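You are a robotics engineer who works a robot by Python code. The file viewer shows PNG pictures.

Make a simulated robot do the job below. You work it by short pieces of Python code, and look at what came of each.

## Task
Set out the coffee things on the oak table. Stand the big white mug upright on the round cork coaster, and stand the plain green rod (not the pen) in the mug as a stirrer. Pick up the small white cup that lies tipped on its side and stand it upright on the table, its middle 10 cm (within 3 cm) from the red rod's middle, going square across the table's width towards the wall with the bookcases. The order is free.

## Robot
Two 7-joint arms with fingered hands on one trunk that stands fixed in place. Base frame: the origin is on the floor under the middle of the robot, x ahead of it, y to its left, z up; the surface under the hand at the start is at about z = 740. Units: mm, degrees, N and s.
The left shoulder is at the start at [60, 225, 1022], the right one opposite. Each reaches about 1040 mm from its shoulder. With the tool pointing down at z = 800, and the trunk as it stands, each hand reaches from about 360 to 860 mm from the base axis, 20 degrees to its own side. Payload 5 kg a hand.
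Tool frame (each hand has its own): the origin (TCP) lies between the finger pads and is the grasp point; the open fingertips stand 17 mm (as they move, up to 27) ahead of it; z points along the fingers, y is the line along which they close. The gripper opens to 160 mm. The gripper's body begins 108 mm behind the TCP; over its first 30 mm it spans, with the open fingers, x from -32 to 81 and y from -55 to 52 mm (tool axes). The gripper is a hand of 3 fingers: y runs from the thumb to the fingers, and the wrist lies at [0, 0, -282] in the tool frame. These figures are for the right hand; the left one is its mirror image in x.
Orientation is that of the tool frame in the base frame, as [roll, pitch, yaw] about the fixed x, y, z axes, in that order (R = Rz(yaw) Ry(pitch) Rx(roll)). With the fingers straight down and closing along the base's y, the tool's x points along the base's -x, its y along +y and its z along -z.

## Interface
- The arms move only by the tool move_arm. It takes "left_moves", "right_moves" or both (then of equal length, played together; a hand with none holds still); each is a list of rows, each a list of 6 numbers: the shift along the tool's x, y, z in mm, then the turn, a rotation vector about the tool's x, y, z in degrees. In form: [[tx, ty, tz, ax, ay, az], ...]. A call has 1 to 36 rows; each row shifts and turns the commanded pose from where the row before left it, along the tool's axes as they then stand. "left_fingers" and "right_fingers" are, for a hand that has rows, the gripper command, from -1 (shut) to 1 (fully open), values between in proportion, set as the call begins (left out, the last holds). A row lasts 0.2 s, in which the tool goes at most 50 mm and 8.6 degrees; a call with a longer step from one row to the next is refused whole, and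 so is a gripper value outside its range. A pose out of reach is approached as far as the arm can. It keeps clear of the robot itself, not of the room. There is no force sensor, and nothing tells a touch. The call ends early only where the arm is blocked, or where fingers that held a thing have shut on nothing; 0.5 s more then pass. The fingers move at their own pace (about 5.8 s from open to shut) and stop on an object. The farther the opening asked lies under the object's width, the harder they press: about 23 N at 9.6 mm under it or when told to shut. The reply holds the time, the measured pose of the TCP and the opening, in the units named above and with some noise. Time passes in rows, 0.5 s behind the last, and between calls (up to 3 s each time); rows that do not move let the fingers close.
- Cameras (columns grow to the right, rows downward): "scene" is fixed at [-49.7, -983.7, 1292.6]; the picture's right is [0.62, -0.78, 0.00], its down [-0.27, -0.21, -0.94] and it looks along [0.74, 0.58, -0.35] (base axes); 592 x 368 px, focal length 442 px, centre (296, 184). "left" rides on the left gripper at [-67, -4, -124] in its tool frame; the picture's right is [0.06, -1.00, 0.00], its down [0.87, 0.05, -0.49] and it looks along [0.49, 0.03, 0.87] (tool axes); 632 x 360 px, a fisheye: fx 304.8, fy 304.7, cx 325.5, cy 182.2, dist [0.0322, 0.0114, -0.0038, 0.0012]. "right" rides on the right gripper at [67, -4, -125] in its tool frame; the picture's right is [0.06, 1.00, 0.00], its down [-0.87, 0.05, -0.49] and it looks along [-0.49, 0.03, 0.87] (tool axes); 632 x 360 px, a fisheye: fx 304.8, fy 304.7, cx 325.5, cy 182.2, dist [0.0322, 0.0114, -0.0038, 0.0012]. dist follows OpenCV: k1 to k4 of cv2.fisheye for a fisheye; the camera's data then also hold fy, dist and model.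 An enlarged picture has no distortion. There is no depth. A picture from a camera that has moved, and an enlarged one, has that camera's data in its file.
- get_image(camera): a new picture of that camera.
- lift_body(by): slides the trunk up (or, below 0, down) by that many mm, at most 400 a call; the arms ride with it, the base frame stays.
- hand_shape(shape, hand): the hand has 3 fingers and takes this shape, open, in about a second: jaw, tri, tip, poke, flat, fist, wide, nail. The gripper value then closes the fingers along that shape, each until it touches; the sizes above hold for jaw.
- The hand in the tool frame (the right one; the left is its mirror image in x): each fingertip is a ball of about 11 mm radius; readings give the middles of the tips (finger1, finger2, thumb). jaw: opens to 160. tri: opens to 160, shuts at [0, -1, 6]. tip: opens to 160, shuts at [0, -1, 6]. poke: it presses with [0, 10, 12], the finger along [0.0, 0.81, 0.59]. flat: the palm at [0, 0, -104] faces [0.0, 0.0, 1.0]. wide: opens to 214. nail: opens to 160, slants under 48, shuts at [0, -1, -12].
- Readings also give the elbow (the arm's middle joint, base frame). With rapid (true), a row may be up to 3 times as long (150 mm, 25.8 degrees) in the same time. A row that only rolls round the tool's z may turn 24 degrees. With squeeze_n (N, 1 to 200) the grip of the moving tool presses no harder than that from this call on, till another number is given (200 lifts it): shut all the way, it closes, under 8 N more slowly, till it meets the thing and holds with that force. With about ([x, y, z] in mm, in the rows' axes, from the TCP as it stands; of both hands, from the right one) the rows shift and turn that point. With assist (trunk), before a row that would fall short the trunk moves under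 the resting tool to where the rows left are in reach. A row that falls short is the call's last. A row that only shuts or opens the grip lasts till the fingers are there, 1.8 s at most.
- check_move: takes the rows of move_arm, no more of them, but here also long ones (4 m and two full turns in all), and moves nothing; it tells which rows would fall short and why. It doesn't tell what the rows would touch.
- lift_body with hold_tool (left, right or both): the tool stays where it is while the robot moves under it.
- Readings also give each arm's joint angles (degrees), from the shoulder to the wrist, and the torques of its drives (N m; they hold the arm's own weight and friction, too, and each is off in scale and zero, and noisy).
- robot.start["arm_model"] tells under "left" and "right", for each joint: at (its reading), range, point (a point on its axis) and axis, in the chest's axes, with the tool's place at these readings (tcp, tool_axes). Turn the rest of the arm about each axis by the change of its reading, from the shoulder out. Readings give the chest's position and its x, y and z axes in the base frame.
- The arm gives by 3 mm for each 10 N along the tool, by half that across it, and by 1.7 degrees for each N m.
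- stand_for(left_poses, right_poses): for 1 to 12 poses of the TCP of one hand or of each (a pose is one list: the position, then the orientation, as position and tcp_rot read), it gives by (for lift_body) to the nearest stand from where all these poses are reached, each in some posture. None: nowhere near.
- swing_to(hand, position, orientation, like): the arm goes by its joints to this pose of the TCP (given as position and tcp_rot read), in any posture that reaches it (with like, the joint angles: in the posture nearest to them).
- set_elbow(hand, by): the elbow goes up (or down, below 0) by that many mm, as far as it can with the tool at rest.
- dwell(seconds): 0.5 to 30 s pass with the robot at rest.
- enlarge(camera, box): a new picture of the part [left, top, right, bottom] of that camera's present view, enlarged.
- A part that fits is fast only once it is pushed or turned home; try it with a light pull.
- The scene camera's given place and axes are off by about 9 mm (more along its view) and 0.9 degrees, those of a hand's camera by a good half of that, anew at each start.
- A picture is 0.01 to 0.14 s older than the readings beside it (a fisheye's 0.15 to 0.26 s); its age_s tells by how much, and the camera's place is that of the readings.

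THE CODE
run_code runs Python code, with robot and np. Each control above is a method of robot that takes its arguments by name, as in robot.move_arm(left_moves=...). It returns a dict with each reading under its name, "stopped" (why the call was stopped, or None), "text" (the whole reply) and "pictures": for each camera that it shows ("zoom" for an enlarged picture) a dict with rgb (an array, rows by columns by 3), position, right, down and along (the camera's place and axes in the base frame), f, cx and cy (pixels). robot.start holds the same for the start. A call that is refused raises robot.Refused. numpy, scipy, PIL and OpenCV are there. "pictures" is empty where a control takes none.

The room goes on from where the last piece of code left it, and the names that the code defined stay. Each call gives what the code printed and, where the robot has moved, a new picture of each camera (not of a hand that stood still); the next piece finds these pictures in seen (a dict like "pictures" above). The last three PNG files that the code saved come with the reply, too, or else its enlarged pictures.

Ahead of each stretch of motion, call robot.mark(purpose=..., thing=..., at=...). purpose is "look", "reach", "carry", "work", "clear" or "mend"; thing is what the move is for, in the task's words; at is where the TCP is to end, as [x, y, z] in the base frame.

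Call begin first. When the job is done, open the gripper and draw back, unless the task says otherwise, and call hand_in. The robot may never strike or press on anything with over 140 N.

Request:
begin()

```text
The code runs in /workdir/runs/start0.
t: 0.0
left_position: [449.6, 1.2, 1133.2]
left_tcp_rot: [180.0, -0.1, 179.9]
left_gripper_width: 159.9
left_shape: jaw
left_fingertips: [[-14.9, 90.7, 5.9], [15.6, 90.7, 6.6], [0.3, -92.4, 5.2]]
left_joint angles: [-40.9, 19.7, 0.8, 88.3, -47.6, 103.5, 102.2]
left_joint torques: [-4.58, -14.36, 3.37, -9.55, -0.09, 0.06, 0.04]
left_elbow: [192.9, 242.8, 1405.5]
right_position: [410.9, -392.2, 1063.9]
right_tcp_rot: [-180.0, 0.0, -180.0]
right_gripper_width: 159.6
right_shape: jaw
right_fingertips: [[14.8, 89.9, 6.8], [-15.0, 89.9, 6.7], [0.2, -92.1, 4.5]]
right_joint angles: [16.8, -5.5, 8.4, 108.5, -45.9, 89.1, -119.7]
right_joint torques: [-3.76, -11.01, 3.53, -9.14, 0.09, 0.11, -0.02]
right_elbow: [62.8, -356.9, 1402.4]
trunk travel left (down, up): [-410.0, 180.0]
chest position: [-0.7, -0.7, 1021.6]
chest axes: [[1.0, 0.0004, 0.0], [-0.0004, 1.0, 0.0001], [0.0, -0.0001, 1.0]]
at 0 s; pictures: scene, right, left
```

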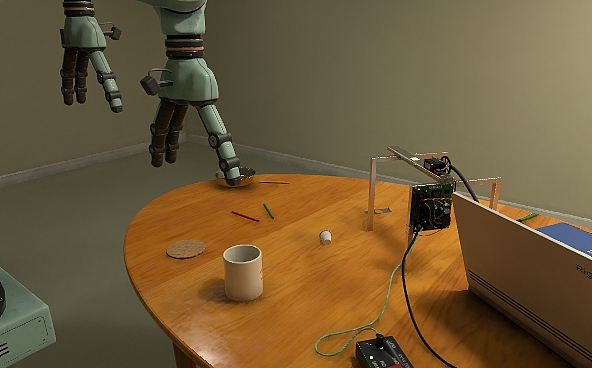

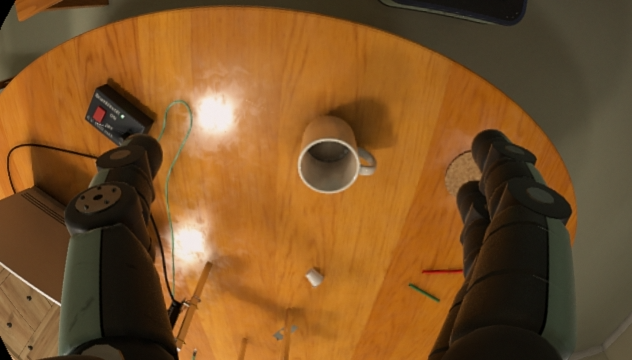

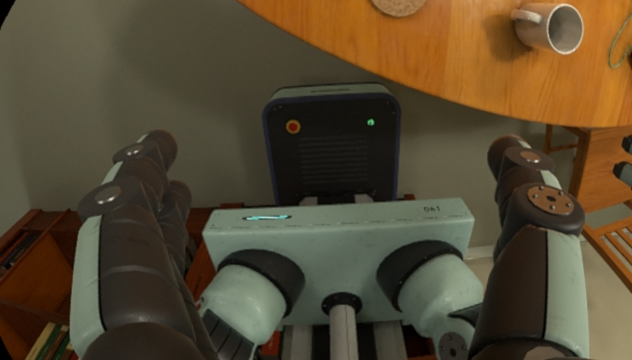

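```python
import pprint
s=robot.start
print(s.keys())
for k,p in s['pictures'].items():
    print(k,{a:(b if a!='rgb' else b.shape) for a,b in p.items()})
pprint.pprint(s['arm_model'])
from PIL import Image
for k,p in s['pictures'].items():
    Image.fromarray(p['rgb']).resize((p['rgb'].shape[1]*2,p['rgb'].shape[0]*2),Image.LANCZOS).save(f'start_{k}.png')
```

```text
dict_keys(['stopped', 'text', 't', 'left_position', 'left_tcp_rot', 'left_gripper_width', 'left_shape', 'left_fingertips', 'left_joint angles', 'left_joint torques', 'left_elbow', 'right_position', 'right_tcp_rot', 'right_gripper_width', 'right_shape', 'right_fingertips', 'right_joint angles', 'right_joint torques', 'right_elbow', 'trunk travel left (down, up)', 'chest position', 'chest axes', 'pictures', 'arm_model'])
scene {'position': array([ -49.7, -983.7, 1292.6]), 'right': array([ 0.6209, -0.7839,  0.    ]), 'down': array([-0.2706, -0.2143, -0.9386]), 'along': array([ 0.7357,  0.5827, -0.3451]), 'f': 441.9, 'cx': 296.0, 'cy': 184.0, 'age_s': 0.036, 'rgb': (368, 592, 3)}
right {'position': array([ 344.6, -397. , 1187.3]), 'right': array([-6.400e-02,  9.979e-01,  4.000e-04]), 'down': array([0.8688, 0.0555, 0.492 ]), 'along': array([ 0.4909,  0.0318, -0.8705]), 'f': 304.8, 'cx': 325.5, 'cy': 182.2, 'fy': 304.7, 'dist': array([ 0.0322,  0.0114, -0.0038,  0.0012]), 'model': 'fisheye', 'age_s': 0.238, 'rgb': (360, 632, 3)}
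left {'position': array([ 517.6,   -1.6, 1255.2]), 'right': array([-6.180e-02, -9.981e-01,  1.000e-04]), 'down': array([-0.8687,  0.0539,  0.4924]), 'along': array([-0.4914,  0.0303, -0.8704]), 'f': 304.8, 'cx': 325.5, 'cy': 182.2, 'fy': 304.7, 'dist': array([ 0.0322,  0.0114, -0.0038,  0.0012]), 'model': 'fisheye', 'age_s': 0.241, 'rgb': (360, 632, 3)}
{'left': {'at': [-40.85, 19.74, 0.76, 88.35, -47.55, 103.51, 102.2],
          'axis': [[0.0, 0.343, 0.9394],
                   [0.6541, 0.7105, -0.2594],
                   [-0.2554, -0.1153, -0.9599],
                   [0.6635, 0.7013, -0.2608],
                   [-0.7103, 0.6999, 0.0749],
                   [0.1826, 0.8465, 0.5],
                   [0.0, 0.0002, 1.0]],
          'point': [[60.0, 166.3, -160.4],
                    [59.9, 224.9, 0.1],
                    [90.7, 238.8, 115.7],
                    [189.9, 243.8, 381.6],
                    [279.4, 170.0, 410.6],
                    [450.0, 1.8, 392.6],
                    [450.1, 1.8, 322.6]],
          'range': [[-129.0, 129.0],
                    [-84.0, 118.0],
                    [-147.0, 147.0],
                    [2.0, 147.0],
                    [-164.0, 164.0],
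                    [-164.0, 164.0],
                    [-172.0, 172.0]],
          'slides': [False, False, False, False, False, False, False],
          'tcp': [450.1, 1.8, 110.9],
          'tool_axes': [[-1.0, -0.0005, 0.0],
                        [-0.0005, 1.0, -0.0002],
                        [0.0, -0.0002, -1.0]]},
 'right': {'at': [16.76, -5.51, 8.41, 108.5, -45.93, 89.1, -119.74],
           'axis': [[0.0, 0.3428, -0.9394],
                    [0.2883, 0.8995, 0.3283],
                    [-0.092, -0.3152, 0.9446],
                    [0.1458, 0.9341, 0.3259],
                    [0.9633, -0.059, -0.2617],
                    [0.4295, 0.7522, -0.4998],
                    [0.0002, 0.0004, -1.0]],
           'point': [[60.0, -166.2, -160.3],
                     [59.9, -224.7, 0.1],
                     [48.9, -262.7, 113.9],
                     [61.3, -357.9, 381.0],
                     [179.0, -378.3, 386.8],
                     [410.5, -392.4, 323.9],
                     [410.5, -392.4, 253.9]],
           'range': [[-129.0, 129.0],
                     [-84.0, 118.0],
                     [-147.0, 147.0],
                     [2.0, 147.0],
                     [-164.0, 164.0],
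                     [-164.0, 164.0],
                     [-172.0, 172.0]],
           'slides': [False, False, False, False, False, False, False],
           'tcp': [410.5, -392.3, 42.2],
           'tool_axes': [[-1.0, -0.0002, -0.0002],
                         [-0.0002, 1.0, 0.0004],
                         [0.0002, 0.0004, -1.0]]}}
at 0 s; pictures: start_scene.png, start_right.png, start_left.png
```

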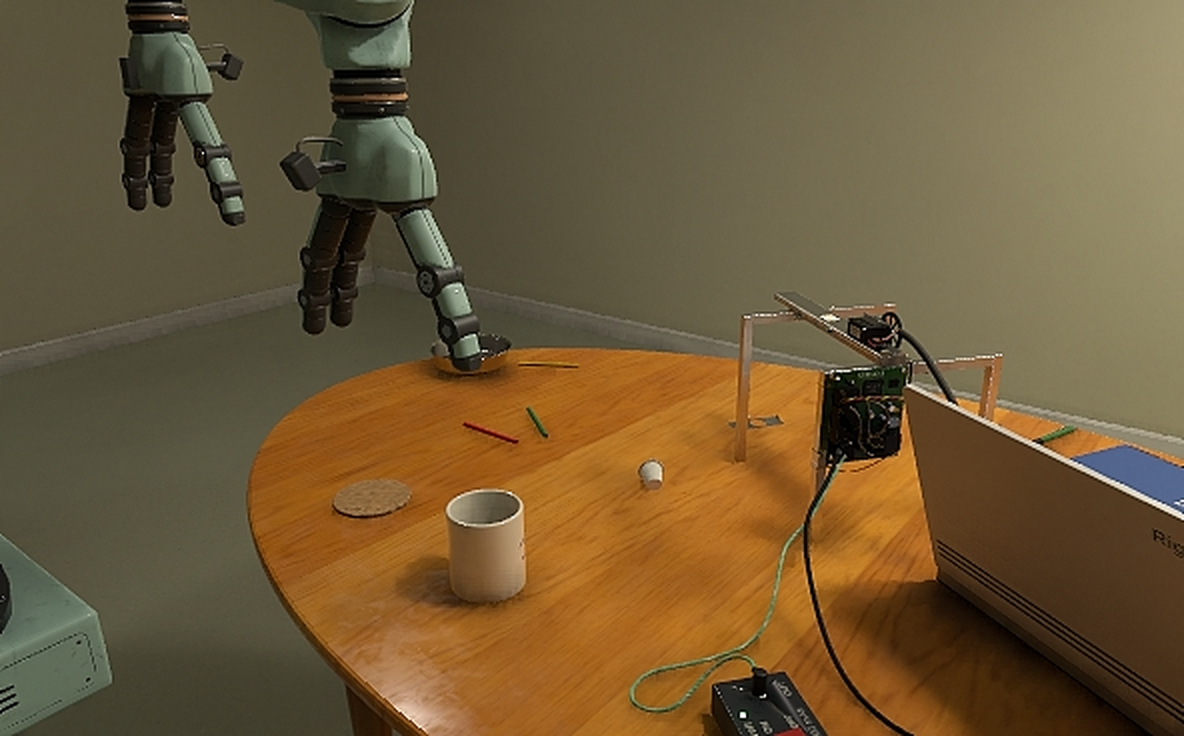

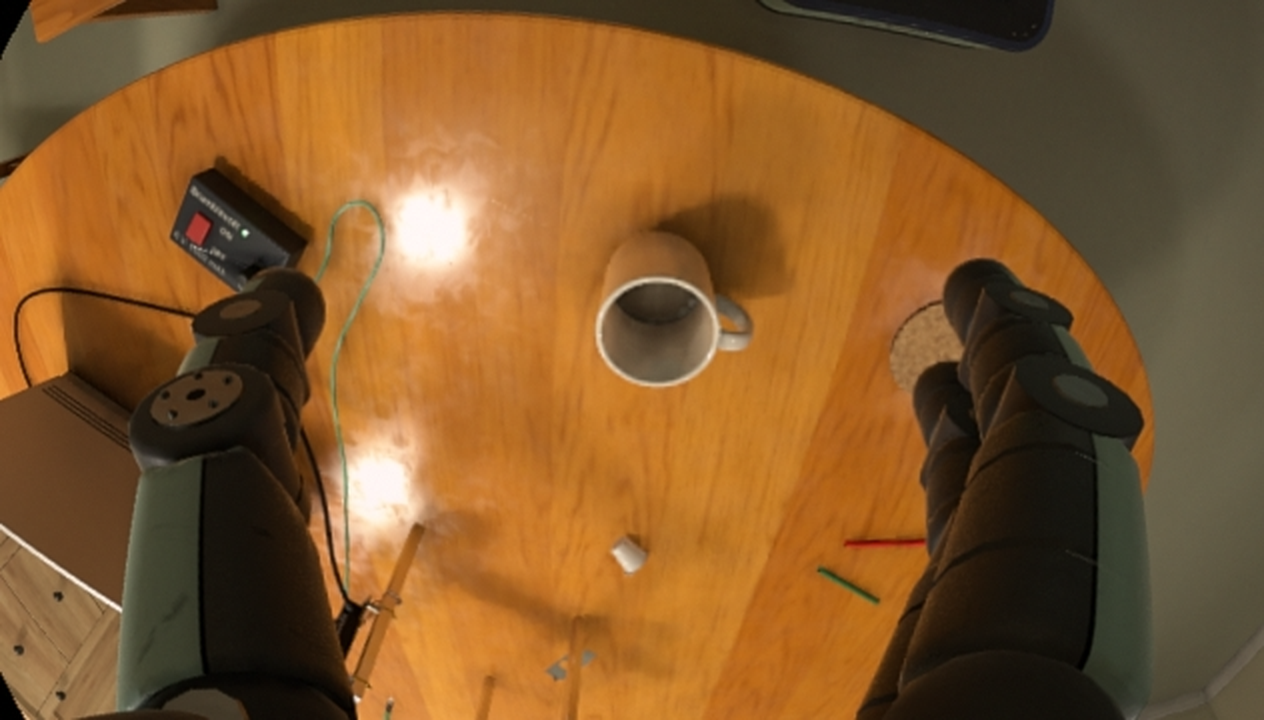

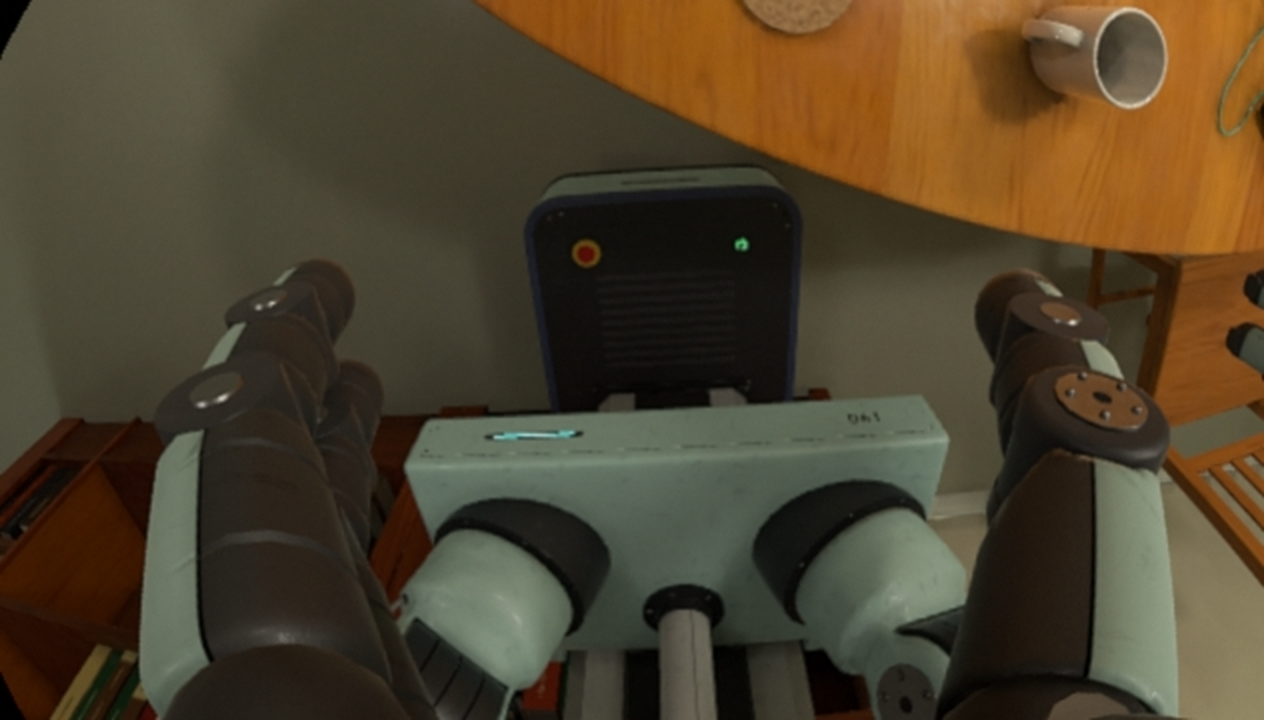

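```python
Z={}
def zoom(cam,box,name):
    r=robot.enlarge(camera=cam,box=box)
    p=r['pictures']['zoom']; Z[name]=p
    Image.fromarray(p['rgb']).save(name+'.png')
    print(name,{a:(b if a!='rgb' else b.shape) for a,b in p.items()})
    return p
zoom('scene',[160,190,300,310],'s_mug')
zoom('scene',[220,185,350,265],'s_rods')
zoom('right',[280,240,480,330],'r_rods')
```

```text
s_mug {'position': array([ -49.7, -983.7, 1292.6]), 'right': array([ 0.6209, -0.7839,  0.    ]), 'down': array([-0.2706, -0.2143, -0.9386]), 'along': array([ 0.7357,  0.5827, -0.3451]), 'f': 1355.1, 'cx': 498.4, 'cy': -18.4, 'age_s': 0.036, 'rgb': (368, 592, 3)}
s_rods {'position': array([ -49.7, -983.7, 1292.6]), 'right': array([ 0.6209, -0.7839,  0.    ]), 'down': array([-0.2706, -0.2143, -0.9386]), 'along': array([ 0.7357,  0.5827, -0.3451]), 'f': 2012.3, 'cx': 346.1, 'cy': -2.7, 'age_s': 0.036, 'rgb': (368, 592, 3)}
r_rods {'position': array([ 344.6, -397. , 1187.3]), 'right': array([-6.400e-02,  9.979e-01,  4.000e-04]), 'down': array([0.8688, 0.0555, 0.492 ]), 'along': array([ 0.4909,  0.0318, -0.8705]), 'f': 834.6, 'cx': 134.8, 'cy': -2.6, 'age_s': 0.238, 'rgb': (632, 632, 3)}
at 0 s; pictures: s_mug.png, s_rods.png, r_rods.png
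```

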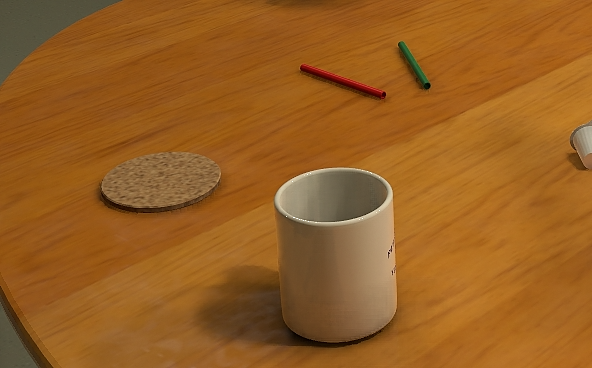

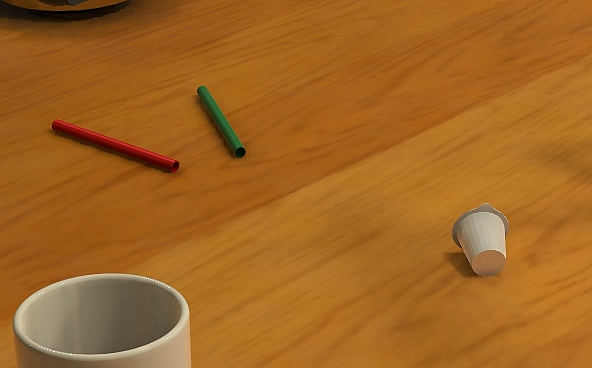

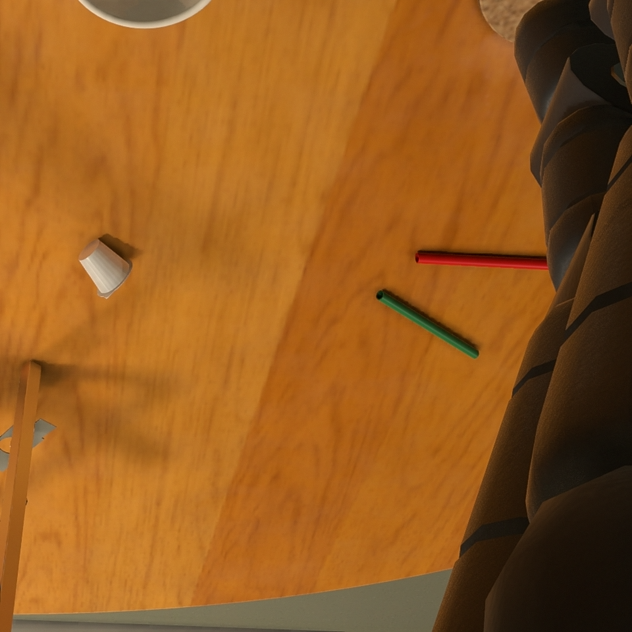

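```python
zoom('scene',[295,218,355,256],'s_cup')
zoom('right',[290,252,340,302],'r_cup')
zoom('right',[280,100,390,210],'r_mug')
```

```text
s_cup {'position': array([ -49.7, -983.7, 1292.6]), 'right': array([ 0.6209, -0.7839,  0.    ]), 'down': array([-0.2706, -0.2143, -0.9386]), 'along': array([ 0.7357,  0.5827, -0.3451]), 'f': 4279.3, 'cx': 15.2, 'cy': -329.3, 'age_s': 0.036, 'rgb': (368, 592, 3)}
r_cup {'position': array([ 344.6, -397. , 1187.3]), 'right': array([-6.400e-02,  9.979e-01,  4.000e-04]), 'down': array([0.8688, 0.0555, 0.492 ]), 'along': array([ 0.4909,  0.0318, -0.8705]), 'f': 2357.6, 'cx': 401.7, 'cy': -446.8, 'age_s': 0.238, 'rgb': (632, 632, 3)}
r_mug {'position': array([ 344.6, -397. , 1187.3]), 'right': array([-6.400e-02,  9.979e-01,  4.000e-04]), 'down': array([0.8688, 0.0555, 0.492 ]), 'along': array([ 0.4909,  0.0318, -0.8705]), 'f': 1694.1, 'cx': 260.2, 'cy': 474.0, 'age_s': 0.238, 'rgb': (632, 632, 3)}
at 0 s; pictures: s_cup.png, r_cup.png, r_mug.png
```

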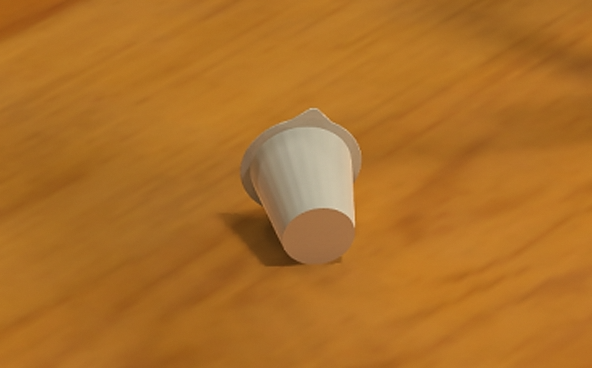

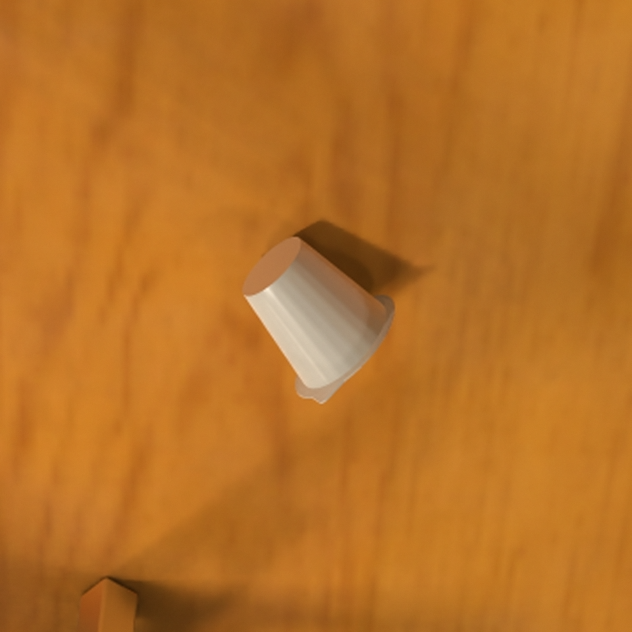

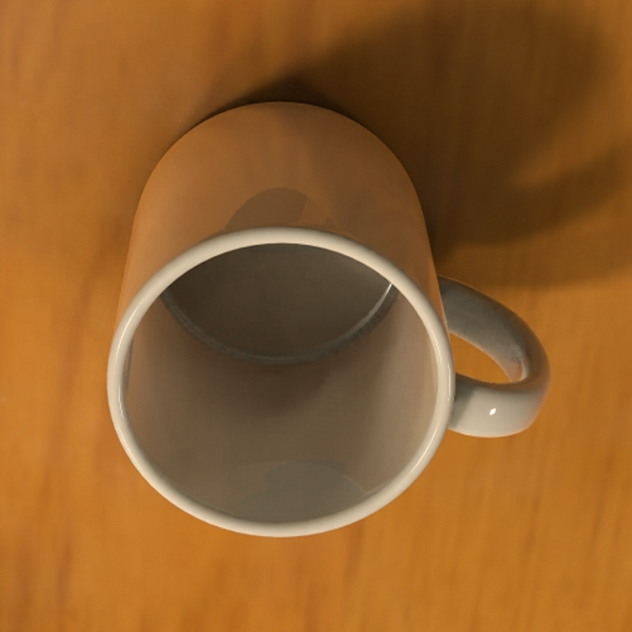

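```python
zoom('left',[350,0,600,100],'l_mug')
zoom('scene',[190,140,320,220],'s_far')
zoom('scene',[462,170,592,250],'s_pen')
```

```text
l_mug {'position': array([ 517.6,   -1.6, 1255.2]), 'right': array([-6.180e-02, -9.981e-01,  1.000e-04]), 'down': array([-0.8687,  0.0539,  0.4924]), 'along': array([-0.4914,  0.0303, -0.8704]), 'f': 478.5, 'cx': -39.5, 'cy': 604.9, 'age_s': 0.241, 'rgb': (632, 632, 3)}
s_far {'position': array([ -49.7, -983.7, 1292.6]), 'right': array([ 0.6209, -0.7839,  0.    ]), 'down': array([-0.2706, -0.2143, -0.9386]), 'along': array([ 0.7357,  0.5827, -0.3451]), 'f': 2012.3, 'cx': 482.7, 'cy': 202.2, 'age_s': 0.036, 'rgb': (368, 592, 3)}
s_pen {'position': array([ -49.7, -983.7, 1292.6]), 'right': array([ 0.6209, -0.7839,  0.    ]), 'down': array([-0.2706, -0.2143, -0.9386]), 'along': array([ 0.7357,  0.5827, -0.3451]), 'f': 2012.3, 'cx': -755.9, 'cy': 65.6, 'age_s': 0.036, 'rgb': (368, 592, 3)}
at 0 s; pictures: l_mug.png, s_far.png, s_pen.png
```

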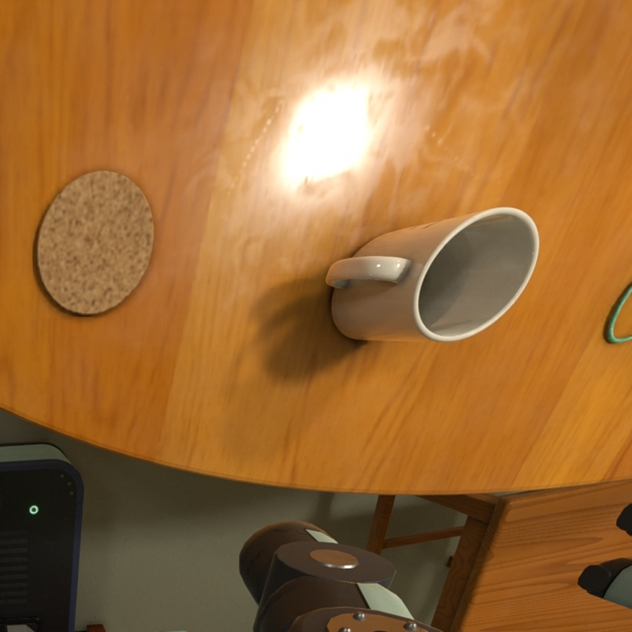

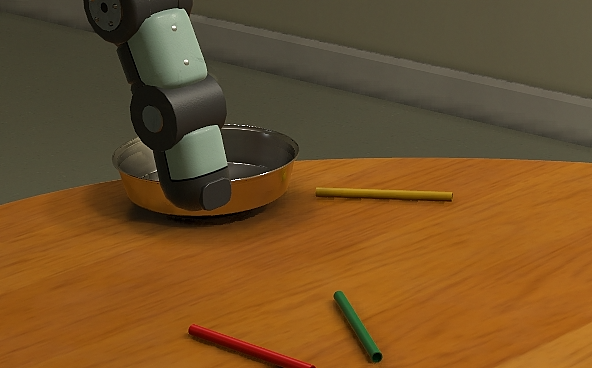

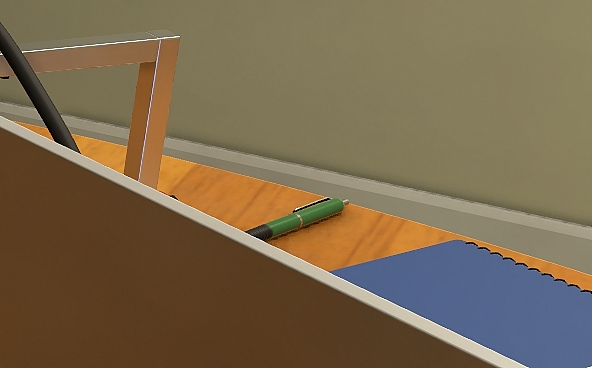

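```python
import cv2
from scipy.spatial.transform import Rotation as Rot
from scipy.optimize import least_squares
np.set_printoptions(precision=1,suppress=True)
def camR(p): return np.array([p['right'],p['down'],p['along']]).T
def ray(p,uv):
    uv=np.atleast_2d(np.array(uv,float))
    x=(uv[:,0]-p['cx'])/p['f']; y=(uv[:,1]-p['cy'])/p.get('fy',p['f'])
    if p.get('model')=='fisheye':
        td=np.hypot(x,y); t=td.copy(); k=p['dist']
        for i in range(30): t=td/(1+k[0]*t**2+k[1]*t**4+k[2]*t**6+k[3]*t**8)
        s_=np.sin(t)/np.maximum(td,1e-9)
        d=np.c_[x*s_,y*s_,np.cos(t)]
    else: d=np.c_[x,y,np.ones_like(x)]
    d=d@camR(p).T
    return d/np.linalg.norm(d,axis=1)[:,None]
def proj(p,X):
    X=np.atleast_2d(np.array(X,float)); c=(X-p['position'])@camR(p)
    if p.get('model')=='fisheye':
        r=np.hypot(c[:,0],c[:,1]); t=np.arctan2(r,c[:,2]); k=p['dist']
        td=t*(1+k[0]*t**2+k[1]*t**4+k[2]*t**6+k[3]*t**8)
        x=c[:,0]/np.maximum(r,1e-9)*td; y=c[:,1]/np.maximum(r,1e-9)*td
    else: x=c[:,0]/c[:,2]; y=c[:,1]/c[:,2]
    return np.c_[x*p['f']+p['cx'],y*p.get('fy',p['f'])+p['cy']]
def onz(p,uv,z):
    d=ray(p,uv); return p['position']+d*((z-p['position'][2])/d[:,2])[:,None]
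def tri(*obs):
    A=np.zeros((3,3));b=np.zeros(3);L=[]
    for p,uv in obs:
        d=ray(p,uv)[0]; M=np.eye(3)-np.outer(d,d); A+=M; b+=M@p['position']; L.append((M,p['position']))
    X=np.linalg.solve(A,b); return X,[round(float(np.linalg.norm(M@(X-o))),1) for M,o in L]
print('green a',tri((Z['s_rods'],(240.5,152)),(Z['r_rods'],(380,295))))
print('green b',tri((Z['s_rods'],(201,90)),(Z['r_rods'],(477,354))))
print('red a',tri((Z['s_rods'],(175.5,166.5)),(Z['r_rods'],(418,257.5))))
print('cup bottom',tri((Z['s_cup'],(318.5,236.5)),(Z['r_cup'],(272,266))))
print('cup tab',tri((Z['s_cup'],(313,108)),(Z['r_cup'],(322,403))))
print('mug top',tri((Z['s_mug'],(334,196)),(Z['r_mug'],(282,381)),(Z['l_mug'],(477,275))))
print('coaster',tri((Z['s_mug'],(161,180)),(Z['l_mug'],(96,243))))
print('red',onz(Z['s_rods'],[(175.5,166.5),(54,125)],744))
def top(p,z=740,x0=100,x1=1500,y0=-1400,y1=500,s=0.5):
    xs=np.arange(x1,x0,-1/s); ys=np.arange(y1,y0,-1/s)
    Y,X=np.meshgrid(ys,xs)
    P=np.c_[X.ravel(),Y.ravel(),np.full(X.size,z)]
    uv=proj(p,P)
    uv[((P-p['position'])@p['along'])<0]=-1
    uv=uv.reshape(X.shape+(2,)).astype(np.float32)
    return cv2.remap(p['rgb'],uv[...,0],uv[...,1],cv2.INTER_CUBIC)
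for k in ['scene','right','left']:
    im=top(s['pictures'][k]).copy()
    for x in range(200,1500,200):
        cv2.line(im,(0,(1500-x)//2),(950,(1500-x)//2),(0,255,255),1); cv2.putText(im,str(x),(0,(1500-x)//2),0,0.4,(255,255,255))
    for y in range(-1200,500,200):
        cv2.line(im,((500-y)//2,0),((500-y)//2,700),(0,255,255),1); cv2.putText(im,str(y),((500-y)//2,12),0,0.4,(255,255,255))
    Image.fromarray(im).save(f'top_{k}.png')
```

```text
green a (array([ 858.4, -172.5,  734.3]), [2.9, 2.9])
green b (array([926.1, -75.8, 731.3]), [2.7, 2.7])
red a (array([ 817.5, -151.6,  732.8]), [2.9, 2.9])
cup bottom (array([ 814. , -402. ,  744.1]), [3.4, 3.4])
cup tab (array([ 832.6, -387. ,  771.4]), [3.0, 3.0])
mug top (array([ 527.6, -381.2,  829.2]), [1.6, 5.9, 4.7])
coaster (array([ 577.5, -122.8,  736. ]), [2.3, 2.3])
red [[ 804.6 -167.1  744. ]
 [ 802.2  -57.9  744. ]]
at 0 s; pictures: top_scene.png, top_right.png, top_left.png
```

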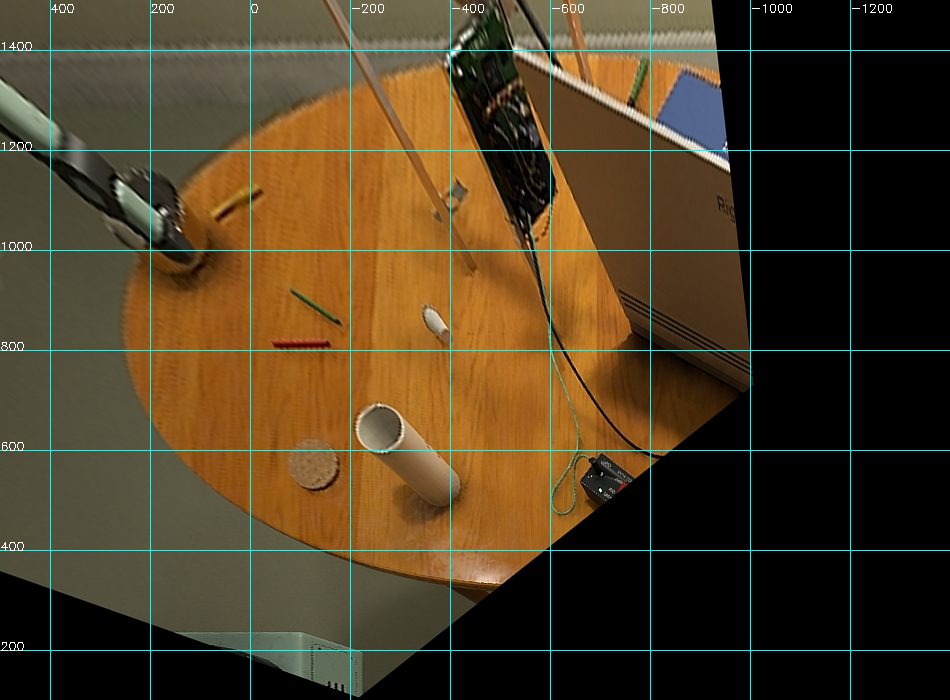

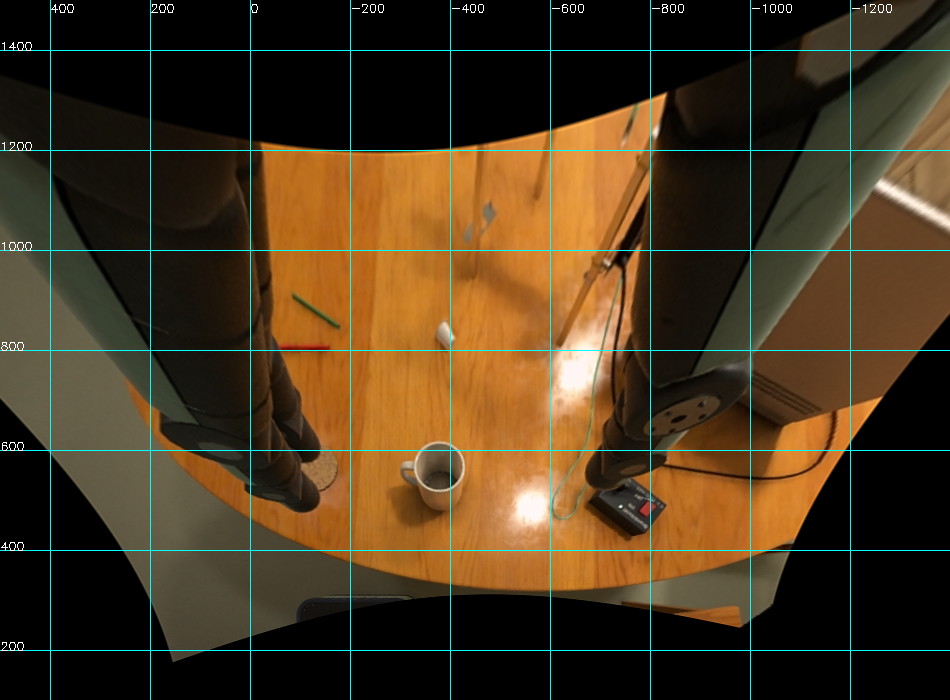

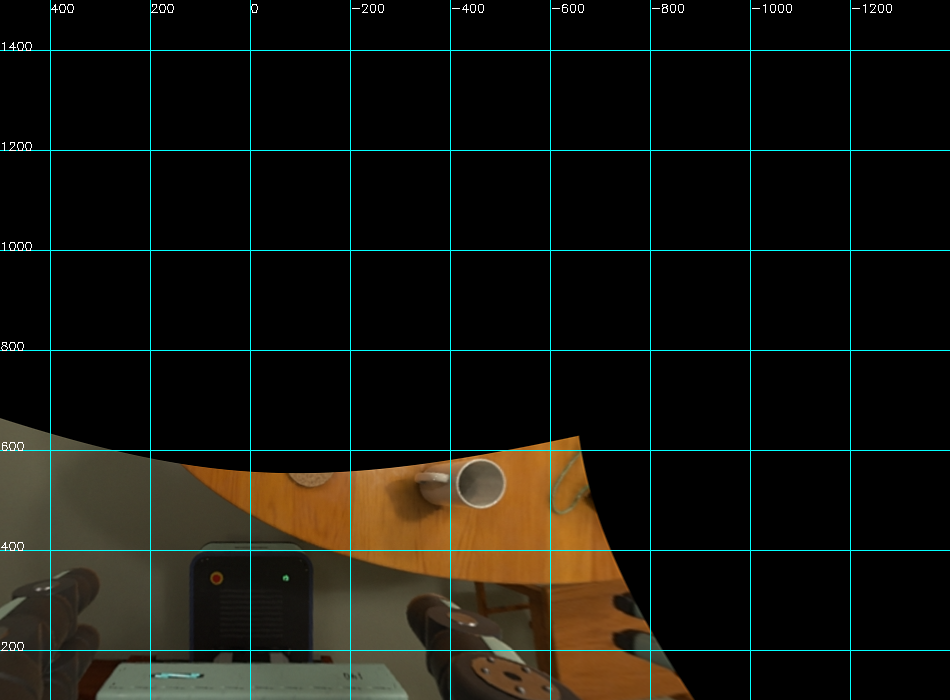

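```python
zoom('scene',[135,110,265,195],'s_hand')
zoom('scene',[50,65,135,120],'s_lhand')
zoom('left',[0,170,260,360],'l_book')
```

```text
s_hand {'position': array([ -49.7, -983.7, 1292.6]), 'right': array([ 0.6, -0.8,  0. ]), 'down': array([-0.3, -0.2, -0.9]), 'along': array([ 0.7,  0.6, -0.3]), 'f': 1913.1, 'cx': 711.6, 'cy': 320.4, 'age_s': 0.036, 'rgb': (368, 592, 3)}
s_lhand {'position': array([ -49.7, -983.7, 1292.6]), 'right': array([ 0.6, -0.8,  0. ]), 'down': array([-0.3, -0.2, -0.9]), 'along': array([ 0.7,  0.6, -0.3]), 'f': 2956.6, 'cx': 1657.6, 'cy': 796.2, 'age_s': 0.036, 'rgb': (368, 592, 3)}
l_book {'position': array([ 517.6,   -1.6, 1255.2]), 'right': array([-0.1, -1. ,  0. ]), 'down': array([-0.9,  0.1,  0.5]), 'along': array([-0.5,  0. , -0.9]), 'f': 286.4, 'cx': 614.2, 'cy': 17.5, 'age_s': 0.241, 'rgb': (632, 632, 3)}
at 0 s; pictures: s_hand.png, s_lhand.png, l_book.png
```

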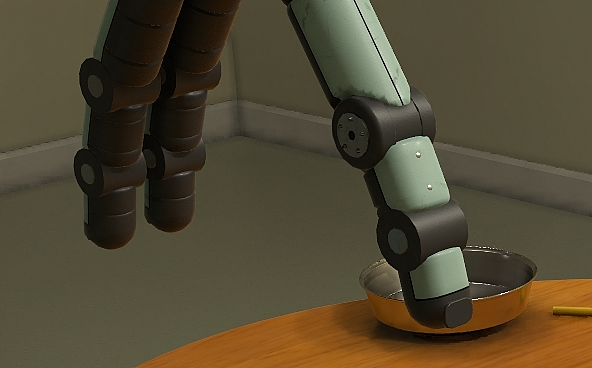

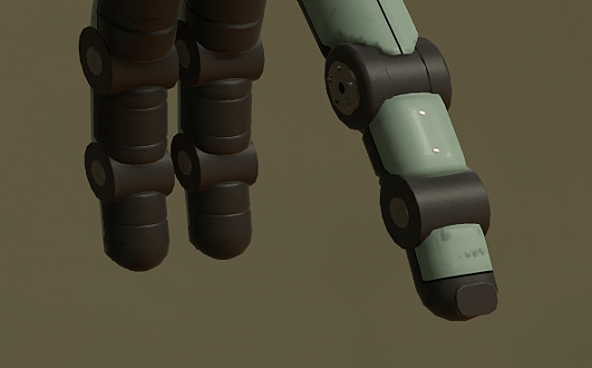

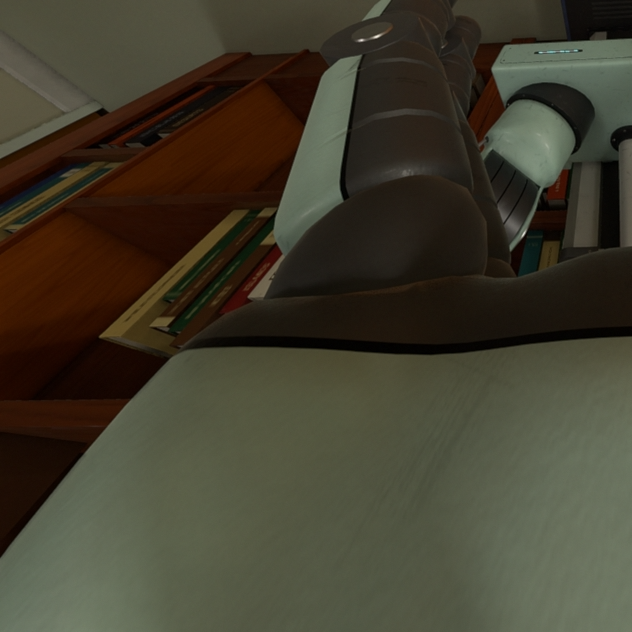

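```python
zoom('right',[440,115,560,235],'r_f')
zoom('right',[70,115,190,235],'r_t')
zoom('left',[560,110,632,200],'l_rh')
```

```text
r_f {'position': array([ 344.6, -397. , 1187.3]), 'right': array([-0.1,  1. ,  0. ]), 'down': array([0.9, 0.1, 0.5]), 'along': array([ 0.5,  0. , -0.9]), 'f': 1123.6, 'cx': -440.9, 'cy': 349.7, 'age_s': 0.238, 'rgb': (632, 632, 3)}
r_t {'position': array([ 344.6, -397. , 1187.3]), 'right': array([-0.1,  1. ,  0. ]), 'down': array([0.9, 0.1, 0.5]), 'along': array([ 0.5,  0. , -0.9]), 'f': 1029.6, 'cx': 1118.5, 'cy': 348.3, 'age_s': 0.238, 'rgb': (632, 632, 3)}
l_rh {'position': array([ 517.6,   -1.6, 1255.2]), 'right': array([-0.1, -1. ,  0. ]), 'down': array([-0.9,  0.1,  0.5]), 'along': array([-0.5,  0. , -0.9]), 'f': 1140.8, 'cx': -1071.0, 'cy': 468.2, 'age_s': 0.241, 'rgb': (632, 632, 3)}
at 0 s; pictures: r_f.png, r_t.png, l_rh.png
```

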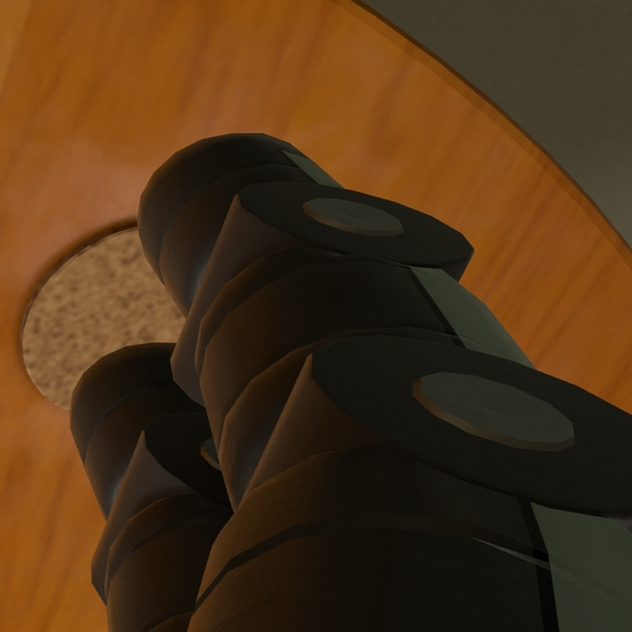

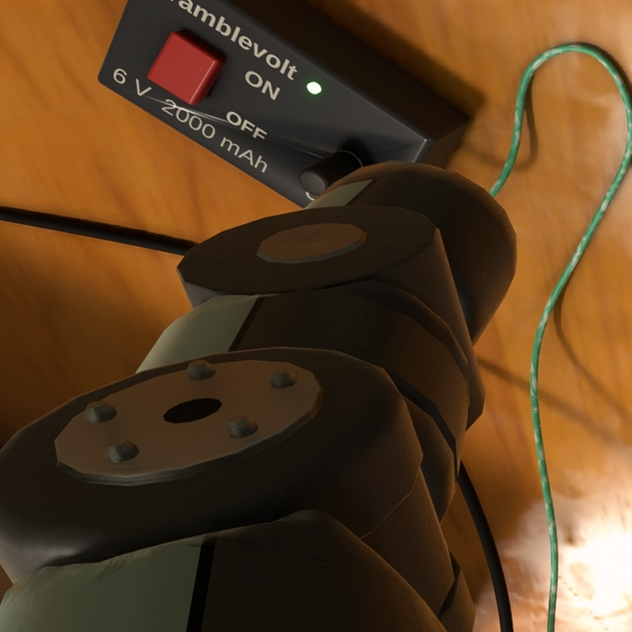

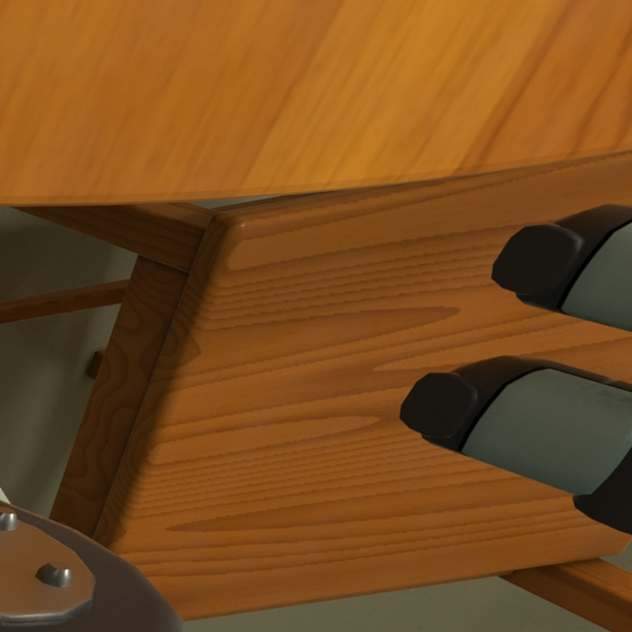

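```python
AM=s['arm_model']
def fk(q,hand='right',chest=np.array([-0.7,-0.7,1021.6])):
    m=AM[hand]; R=np.eye(3); t=np.zeros(3); pts=[]
    for i in range(7):
        a=np.array(m['axis'][i]); a=a/np.linalg.norm(a); p=np.array(m['point'][i])
        pts.append(R@p+t+chest)
        Ri=Rot.from_rotvec(a*np.radians(q[i]-m['at'][i])).as_matrix()
        t=R@(p-Ri@p)+t; R=R@Ri
    return R@np.array(m['tcp'])+t+chest, R@np.array(m['tool_axes']).T, np.array(pts)
q0=np.array(AM['right']['at'])
for e in [2,5,10,15,20,25,30]:
    q=q0.copy(); q[3]=e; P,R,pts=fk(q); print(e,np.linalg.norm(pts[5]-pts[1]))
def Rz(a): return Rot.from_euler('z',a,degrees=True).as_matrix()
def Rv(v,a): v=np.array(v,float); return Rot.from_rotvec(v/np.linalg.norm(v)*np.radians(a)).as_matrix()
R0=np.diag([-1.,1,-1])
def eul(R): return Rot.from_matrix(R).as_euler('xyz',degrees=True)
def pose(r,h='right'): return np.array(r[h+'_position'],float),Rot.from_euler('xyz',r[h+'_tcp_rot'],degrees=True).as_matrix()
def rows_of(P0,R0_,poses):
    rows=[];P=np.array(P0,float);R=R0_
    for P1,R1 in poses:
        rows.append([float(v) for v in np.r_[R.T@(np.array(P1)-P),Rot.from_matrix(R.T@R1).as_rotvec(degrees=True)]]);P=np.array(P1,float);R=R1
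    return rows
cur=pose(s)
def chk(poses,c=None):
    c=c or cur
    r=robot.check_move(right_moves=rows_of(*c,poses)); print(r['text']); return r
Rm=Rz(-90)@R0
r=chk([([527,-381,900],Rm),([527,-381,795],Rm),([540,-300,840],Rm),([572,-125,840],Rm),([572,-125,800],Rm)])
print({k:v for k,v in r.items() if k!='text'})
for x in [790,800,810,815,820]:
    print(x,robot.stand_for(right_poses=[[x,-160,745]+list(eul(Rz(-125)@R0))])['text'])
```

```text
2 756.256962335644
5 757.6942166698709
10 758.9399916445157
15 758.7468655239285
20 757.1152103582639
25 754.0481696500896
30 749.5516531609893
every row is in reach
right fingertips at the last pose, as now bent (base frame): [[662.0, -110.0, 793.0], [662.0, -140.0, 793.0], [480.0, -125.0, 795.0]]
{'stopped': None, 'every row is in reach': '', 'right fingertips at the last pose, as now bent (base frame)': [[662.0, -110.0, 793.0], [662.0, -140.0, 793.0], [480.0, -125.0, 795.0]], 'pictures': {}}
790 by: None
800 by: None
810 by: None
815 by: None
820 by: None
at 0 s; pictures: scene
```

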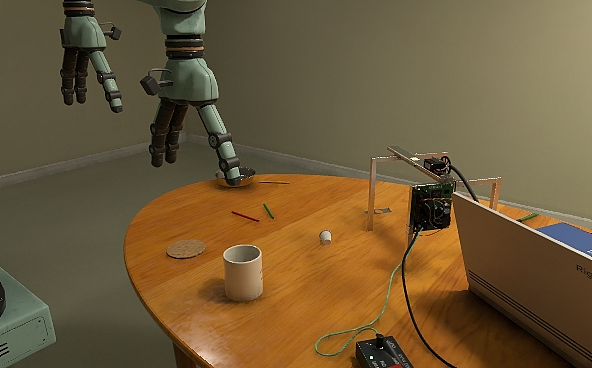

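```python
for x in [780,800,810,815,820,830]:
    print(x); chk([([600,-250,900],Rz(-90)@R0),([x,-160,745],Rz(-125)@R0)])
for x in [740,760,780]:
    print(x,robot.stand_for(right_poses=[[x,-160,745]+[float(v) for v in eul(Rz(-125)@R0)]])['text'])
```

```text
780
every row is in reach
right fingertips at the last pose, as now bent (base frame): [[862.0, -199.0, 738.0], [845.0, -224.0, 738.0], [704.0, -107.0, 740.0]]
800
every row is in reach
right fingertips at the last pose, as now bent (base frame): [[882.0, -199.0, 738.0], [865.0, -224.0, 738.0], [724.0, -107.0, 740.0]]
810
every row is in reach
right fingertips at the last pose, as now bent (base frame): [[892.0, -199.0, 738.0], [875.0, -224.0, 738.0], [734.0, -107.0, 740.0]]
815
every row is in reach
right fingertips at the last pose, as now bent (base frame): [[897.0, -199.0, 738.0], [880.0, -224.0, 738.0], [739.0, -107.0, 740.0]]
820
every row is in reach
right fingertips at the last pose, as now bent (base frame): [[902.0, -199.0, 738.0], [885.0, -224.0, 738.0], [744.0, -107.0, 740.0]]
830
right hand would fall short: row 2 (row 2: the arm is stretched; short by 13.0 mm and 2.0 degrees; no clear posture reaches the last pose from here; it does with the tool turned by [3.0, -15.0, 0.0] degrees about the base axes; with assist the robot looks for a place from which the rows are in reach)
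right fingertips at the last pose, as now bent (base frame): [[912.0, -199.0, 738.0], [895.0, -224.0, 738.0], [754.0, -107.0, 740.0]]
740 by: 0.0
760 by: 0.0
780 by: None
at 0 s; pictures: scene
```

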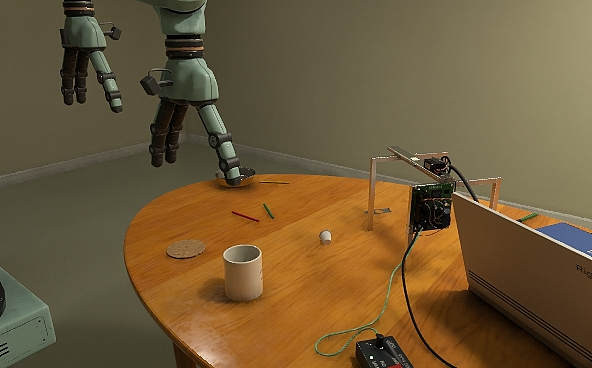

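```python
from scipy.spatial.transform import Slerp
from scipy.interpolate import CubicSpline, PchipInterpolator
def path(c,wps,vmax=35,wmax=7,nmin=3,ease=True):
    Ps=np.array([c[0]]+[np.array(w[0],float) for w in wps]); Rs=Rot.from_matrix([c[1]]+[w[1] for w in wps])
    d=np.maximum(np.linalg.norm(np.diff(Ps,axis=0),axis=1)/vmax,np.degrees((Rs[:-1].inv()*Rs[1:]).magnitude())/wmax)
    d=np.maximum(d,1e-3); T=np.r_[0,np.cumsum(d)]
    f=PchipInterpolator(T,Ps); g=Slerp(T,Rs)
    n=max(nmin,int(np.ceil(T[-1]))+(2 if ease else 0))
    while True:
        w=np.ones(n)
        if ease and n>=5: w[[0,-1]]=0.35; w[[1,-2]]=0.7
        elif ease and n>=3: w[[0,-1]]=0.6
        t=np.minimum(np.cumsum(w)/w.sum()*T[-1],T[-1])
        poses=[(f(x),g(x).as_matrix()) for x in t]
        rr=np.array(rows_of(*c,poses))
        if np.linalg.norm(rr[:,:3],axis=1).max()<49 and np.linalg.norm(rr[:,3:],axis=1).max()<8.5: return poses
        n+=1
LOG=[]
def show(r):
    for k in ['stopped','t','right_position','right_tcp_rot','right_gripper_width','right_shape','right_fingertips','right_joint angles','right_joint torques','right_elbow','chest position']: print(k,r.get(k))
def play(poses,width=None,hold=0,**kw):
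    global cur,last
    rows=rows_of(*cur,poses)+[[0.]*6]*hold
    if width is not None: kw['right_fingers']=float(np.clip(width/80-1,-1,1))
    r=robot.move_arm(right_moves=rows,**kw); last=r; LOG.append(r); show(r)
    if r['stopped']: cur=pose(r); print(r['text'])
    elif poses: cur=(np.array(poses[-1][0],float),poses[-1][1])
    return r
last=s
ZP={k:pose(s) for k in Z}
def zoom(cam,box,name):
    r=robot.enlarge(camera=cam,box=[int(round(b)) for b in box])
    p=r['pictures']['zoom']; Z[name]=p; ZP[name]=pose(last)
    Image.fromarray(p['rgb']).save(name+'.png'); return p
ps=path(cur,[([505,-383,950],Rz(-65)@R0),([527,-381,880],Rm)],wmax=8)
print(len(ps)); chk(ps)
robot.mark(purpose='reach',thing='big white mug',at=[527,-381,805])
r=play(ps,width=120)
```

```text
14
every row is in reach
right fingertips at the last pose, as now bent (base frame): [[617.0, -366.0, 873.0], [617.0, -396.0, 873.0], [435.0, -381.0, 875.0]]
stopped None
t 3.4
right_position [527.5, -380.8, 879.3]
right_tcp_rot [-180.0, 0.0, 89.8]
right_gripper_width 119.0
right_shape jaw
right_fingertips [[15.1, 70.0, 6.4], [-15.1, 70.5, 7.5], [0.6, -72.5, 5.1]]
right_joint angles [13.4, 19.7, 1.9, 107.1, -42.4, 60.8, -11.8]
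right_joint torques [-6.47, -18.25, 3.83, -7.82, 0.03, -0.01, -0.02]
right_elbow [226.4, -387.0, 1352.6]
chest position [-0.9, -0.6, 1021.6]
at 3 s; pictures: scene, right
```

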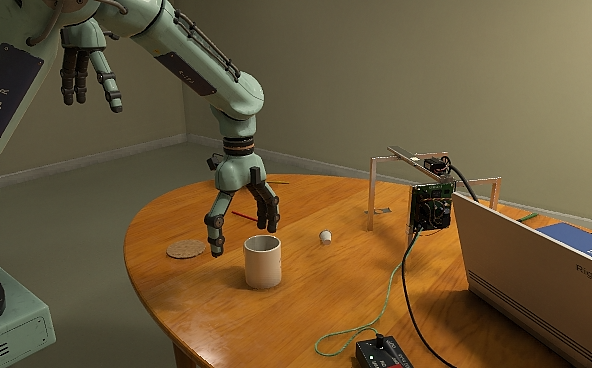

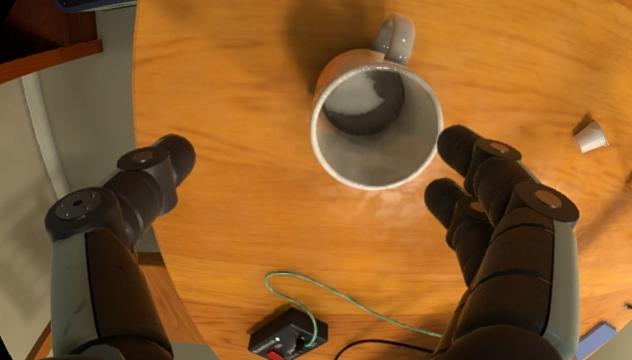

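```python
print(r['text'])
zoom('scene',[160,190,300,310],'s_mug2')
zoom('right',[290,5,480,200],'r_mug2')
zoom('left',[350,0,600,100],'l_mug2')
```

```text
t: 3.4
left_position: [449.4, 1.1, 1133.2]
left_tcp_rot: [180.0, -0.1, 179.9]
left_gripper_width: 159.9
left_shape: jaw
left_fingertips: [[-14.9, 90.7, 5.9], [15.6, 90.7, 6.6], [0.3, -92.4, 5.2]]
left_joint angles: [-40.8, 19.7, 0.7, 88.4, -47.5, 103.5, 102.2]
left_joint torques: [-4.6, -14.29, 3.35, -9.56, -0.09, 0.05, 0.08]
left_elbow: [192.9, 242.8, 1405.5]
right_position: [527.5, -380.8, 879.3]
right_tcp_rot: [-180.0, 0.0, 89.8]
right_gripper_width: 119.0
right_shape: jaw
right_fingertips: [[15.1, 70.0, 6.4], [-15.1, 70.5, 7.5], [0.6, -72.5, 5.1]]
right_joint angles: [13.4, 19.7, 1.9, 107.1, -42.4, 60.8, -11.8]
right_joint torques: [-6.47, -18.25, 3.83, -7.82, 0.03, -0.01, -0.02]
right_elbow: [226.4, -387.0, 1352.6]
right joints allow a turn about the tool's z of: [260.0, -170.0]
trunk travel left (down, up): [-410.0, 180.0]
chest position: [-0.9, -0.6, 1021.6]
chest axes: [[1.0, 0.0, 0.0001], [0.0, 1.0, 0.0], [-0.0001, 0.0, 1.0]]
at 4 s; pictures: s_mug2.png, r_mug2.png, l_mug2.png
```

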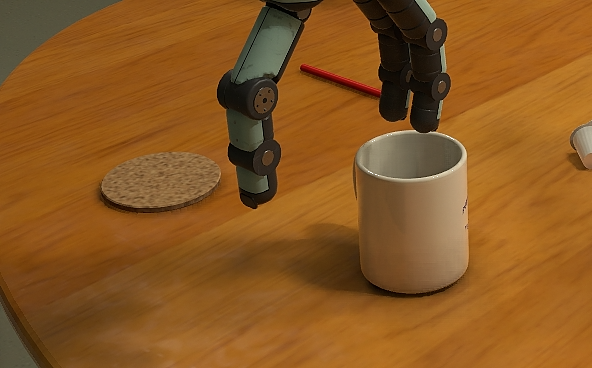

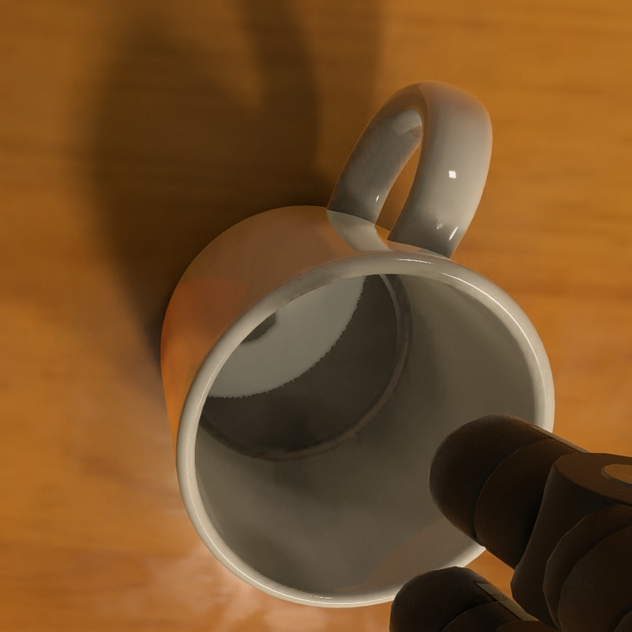

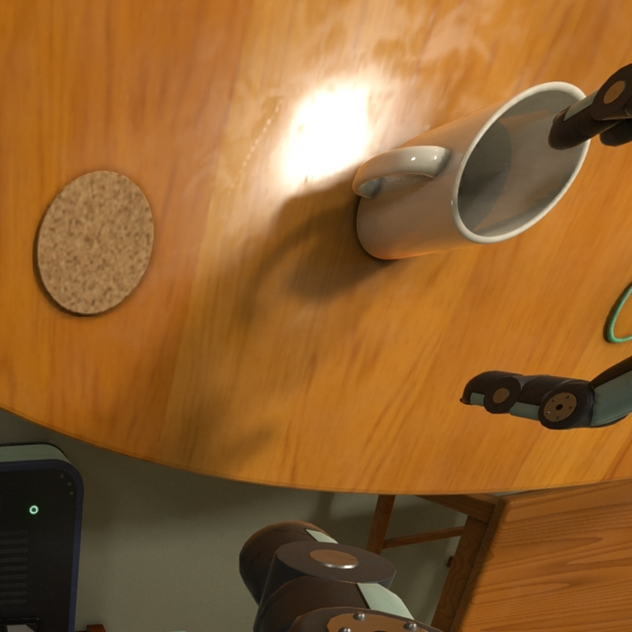

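```python
r=robot.dwell(seconds=0.5); last=r; print(r['t'])
zoom('scene',[160,190,300,310],'s_mug3')
zoom('right',[290,5,480,200],'r_mug3')
print(np.abs(Z['r_mug3']['rgb'].astype(float)-Z['r_mug2']['rgb']).mean())
zoom('right',[560,105,620,165],'r_cup2')
```

```text
4.1
18.563510621962294
at 4 s; pictures: scene, s_mug3.png, r_mug3.png, r_cup2.png
```

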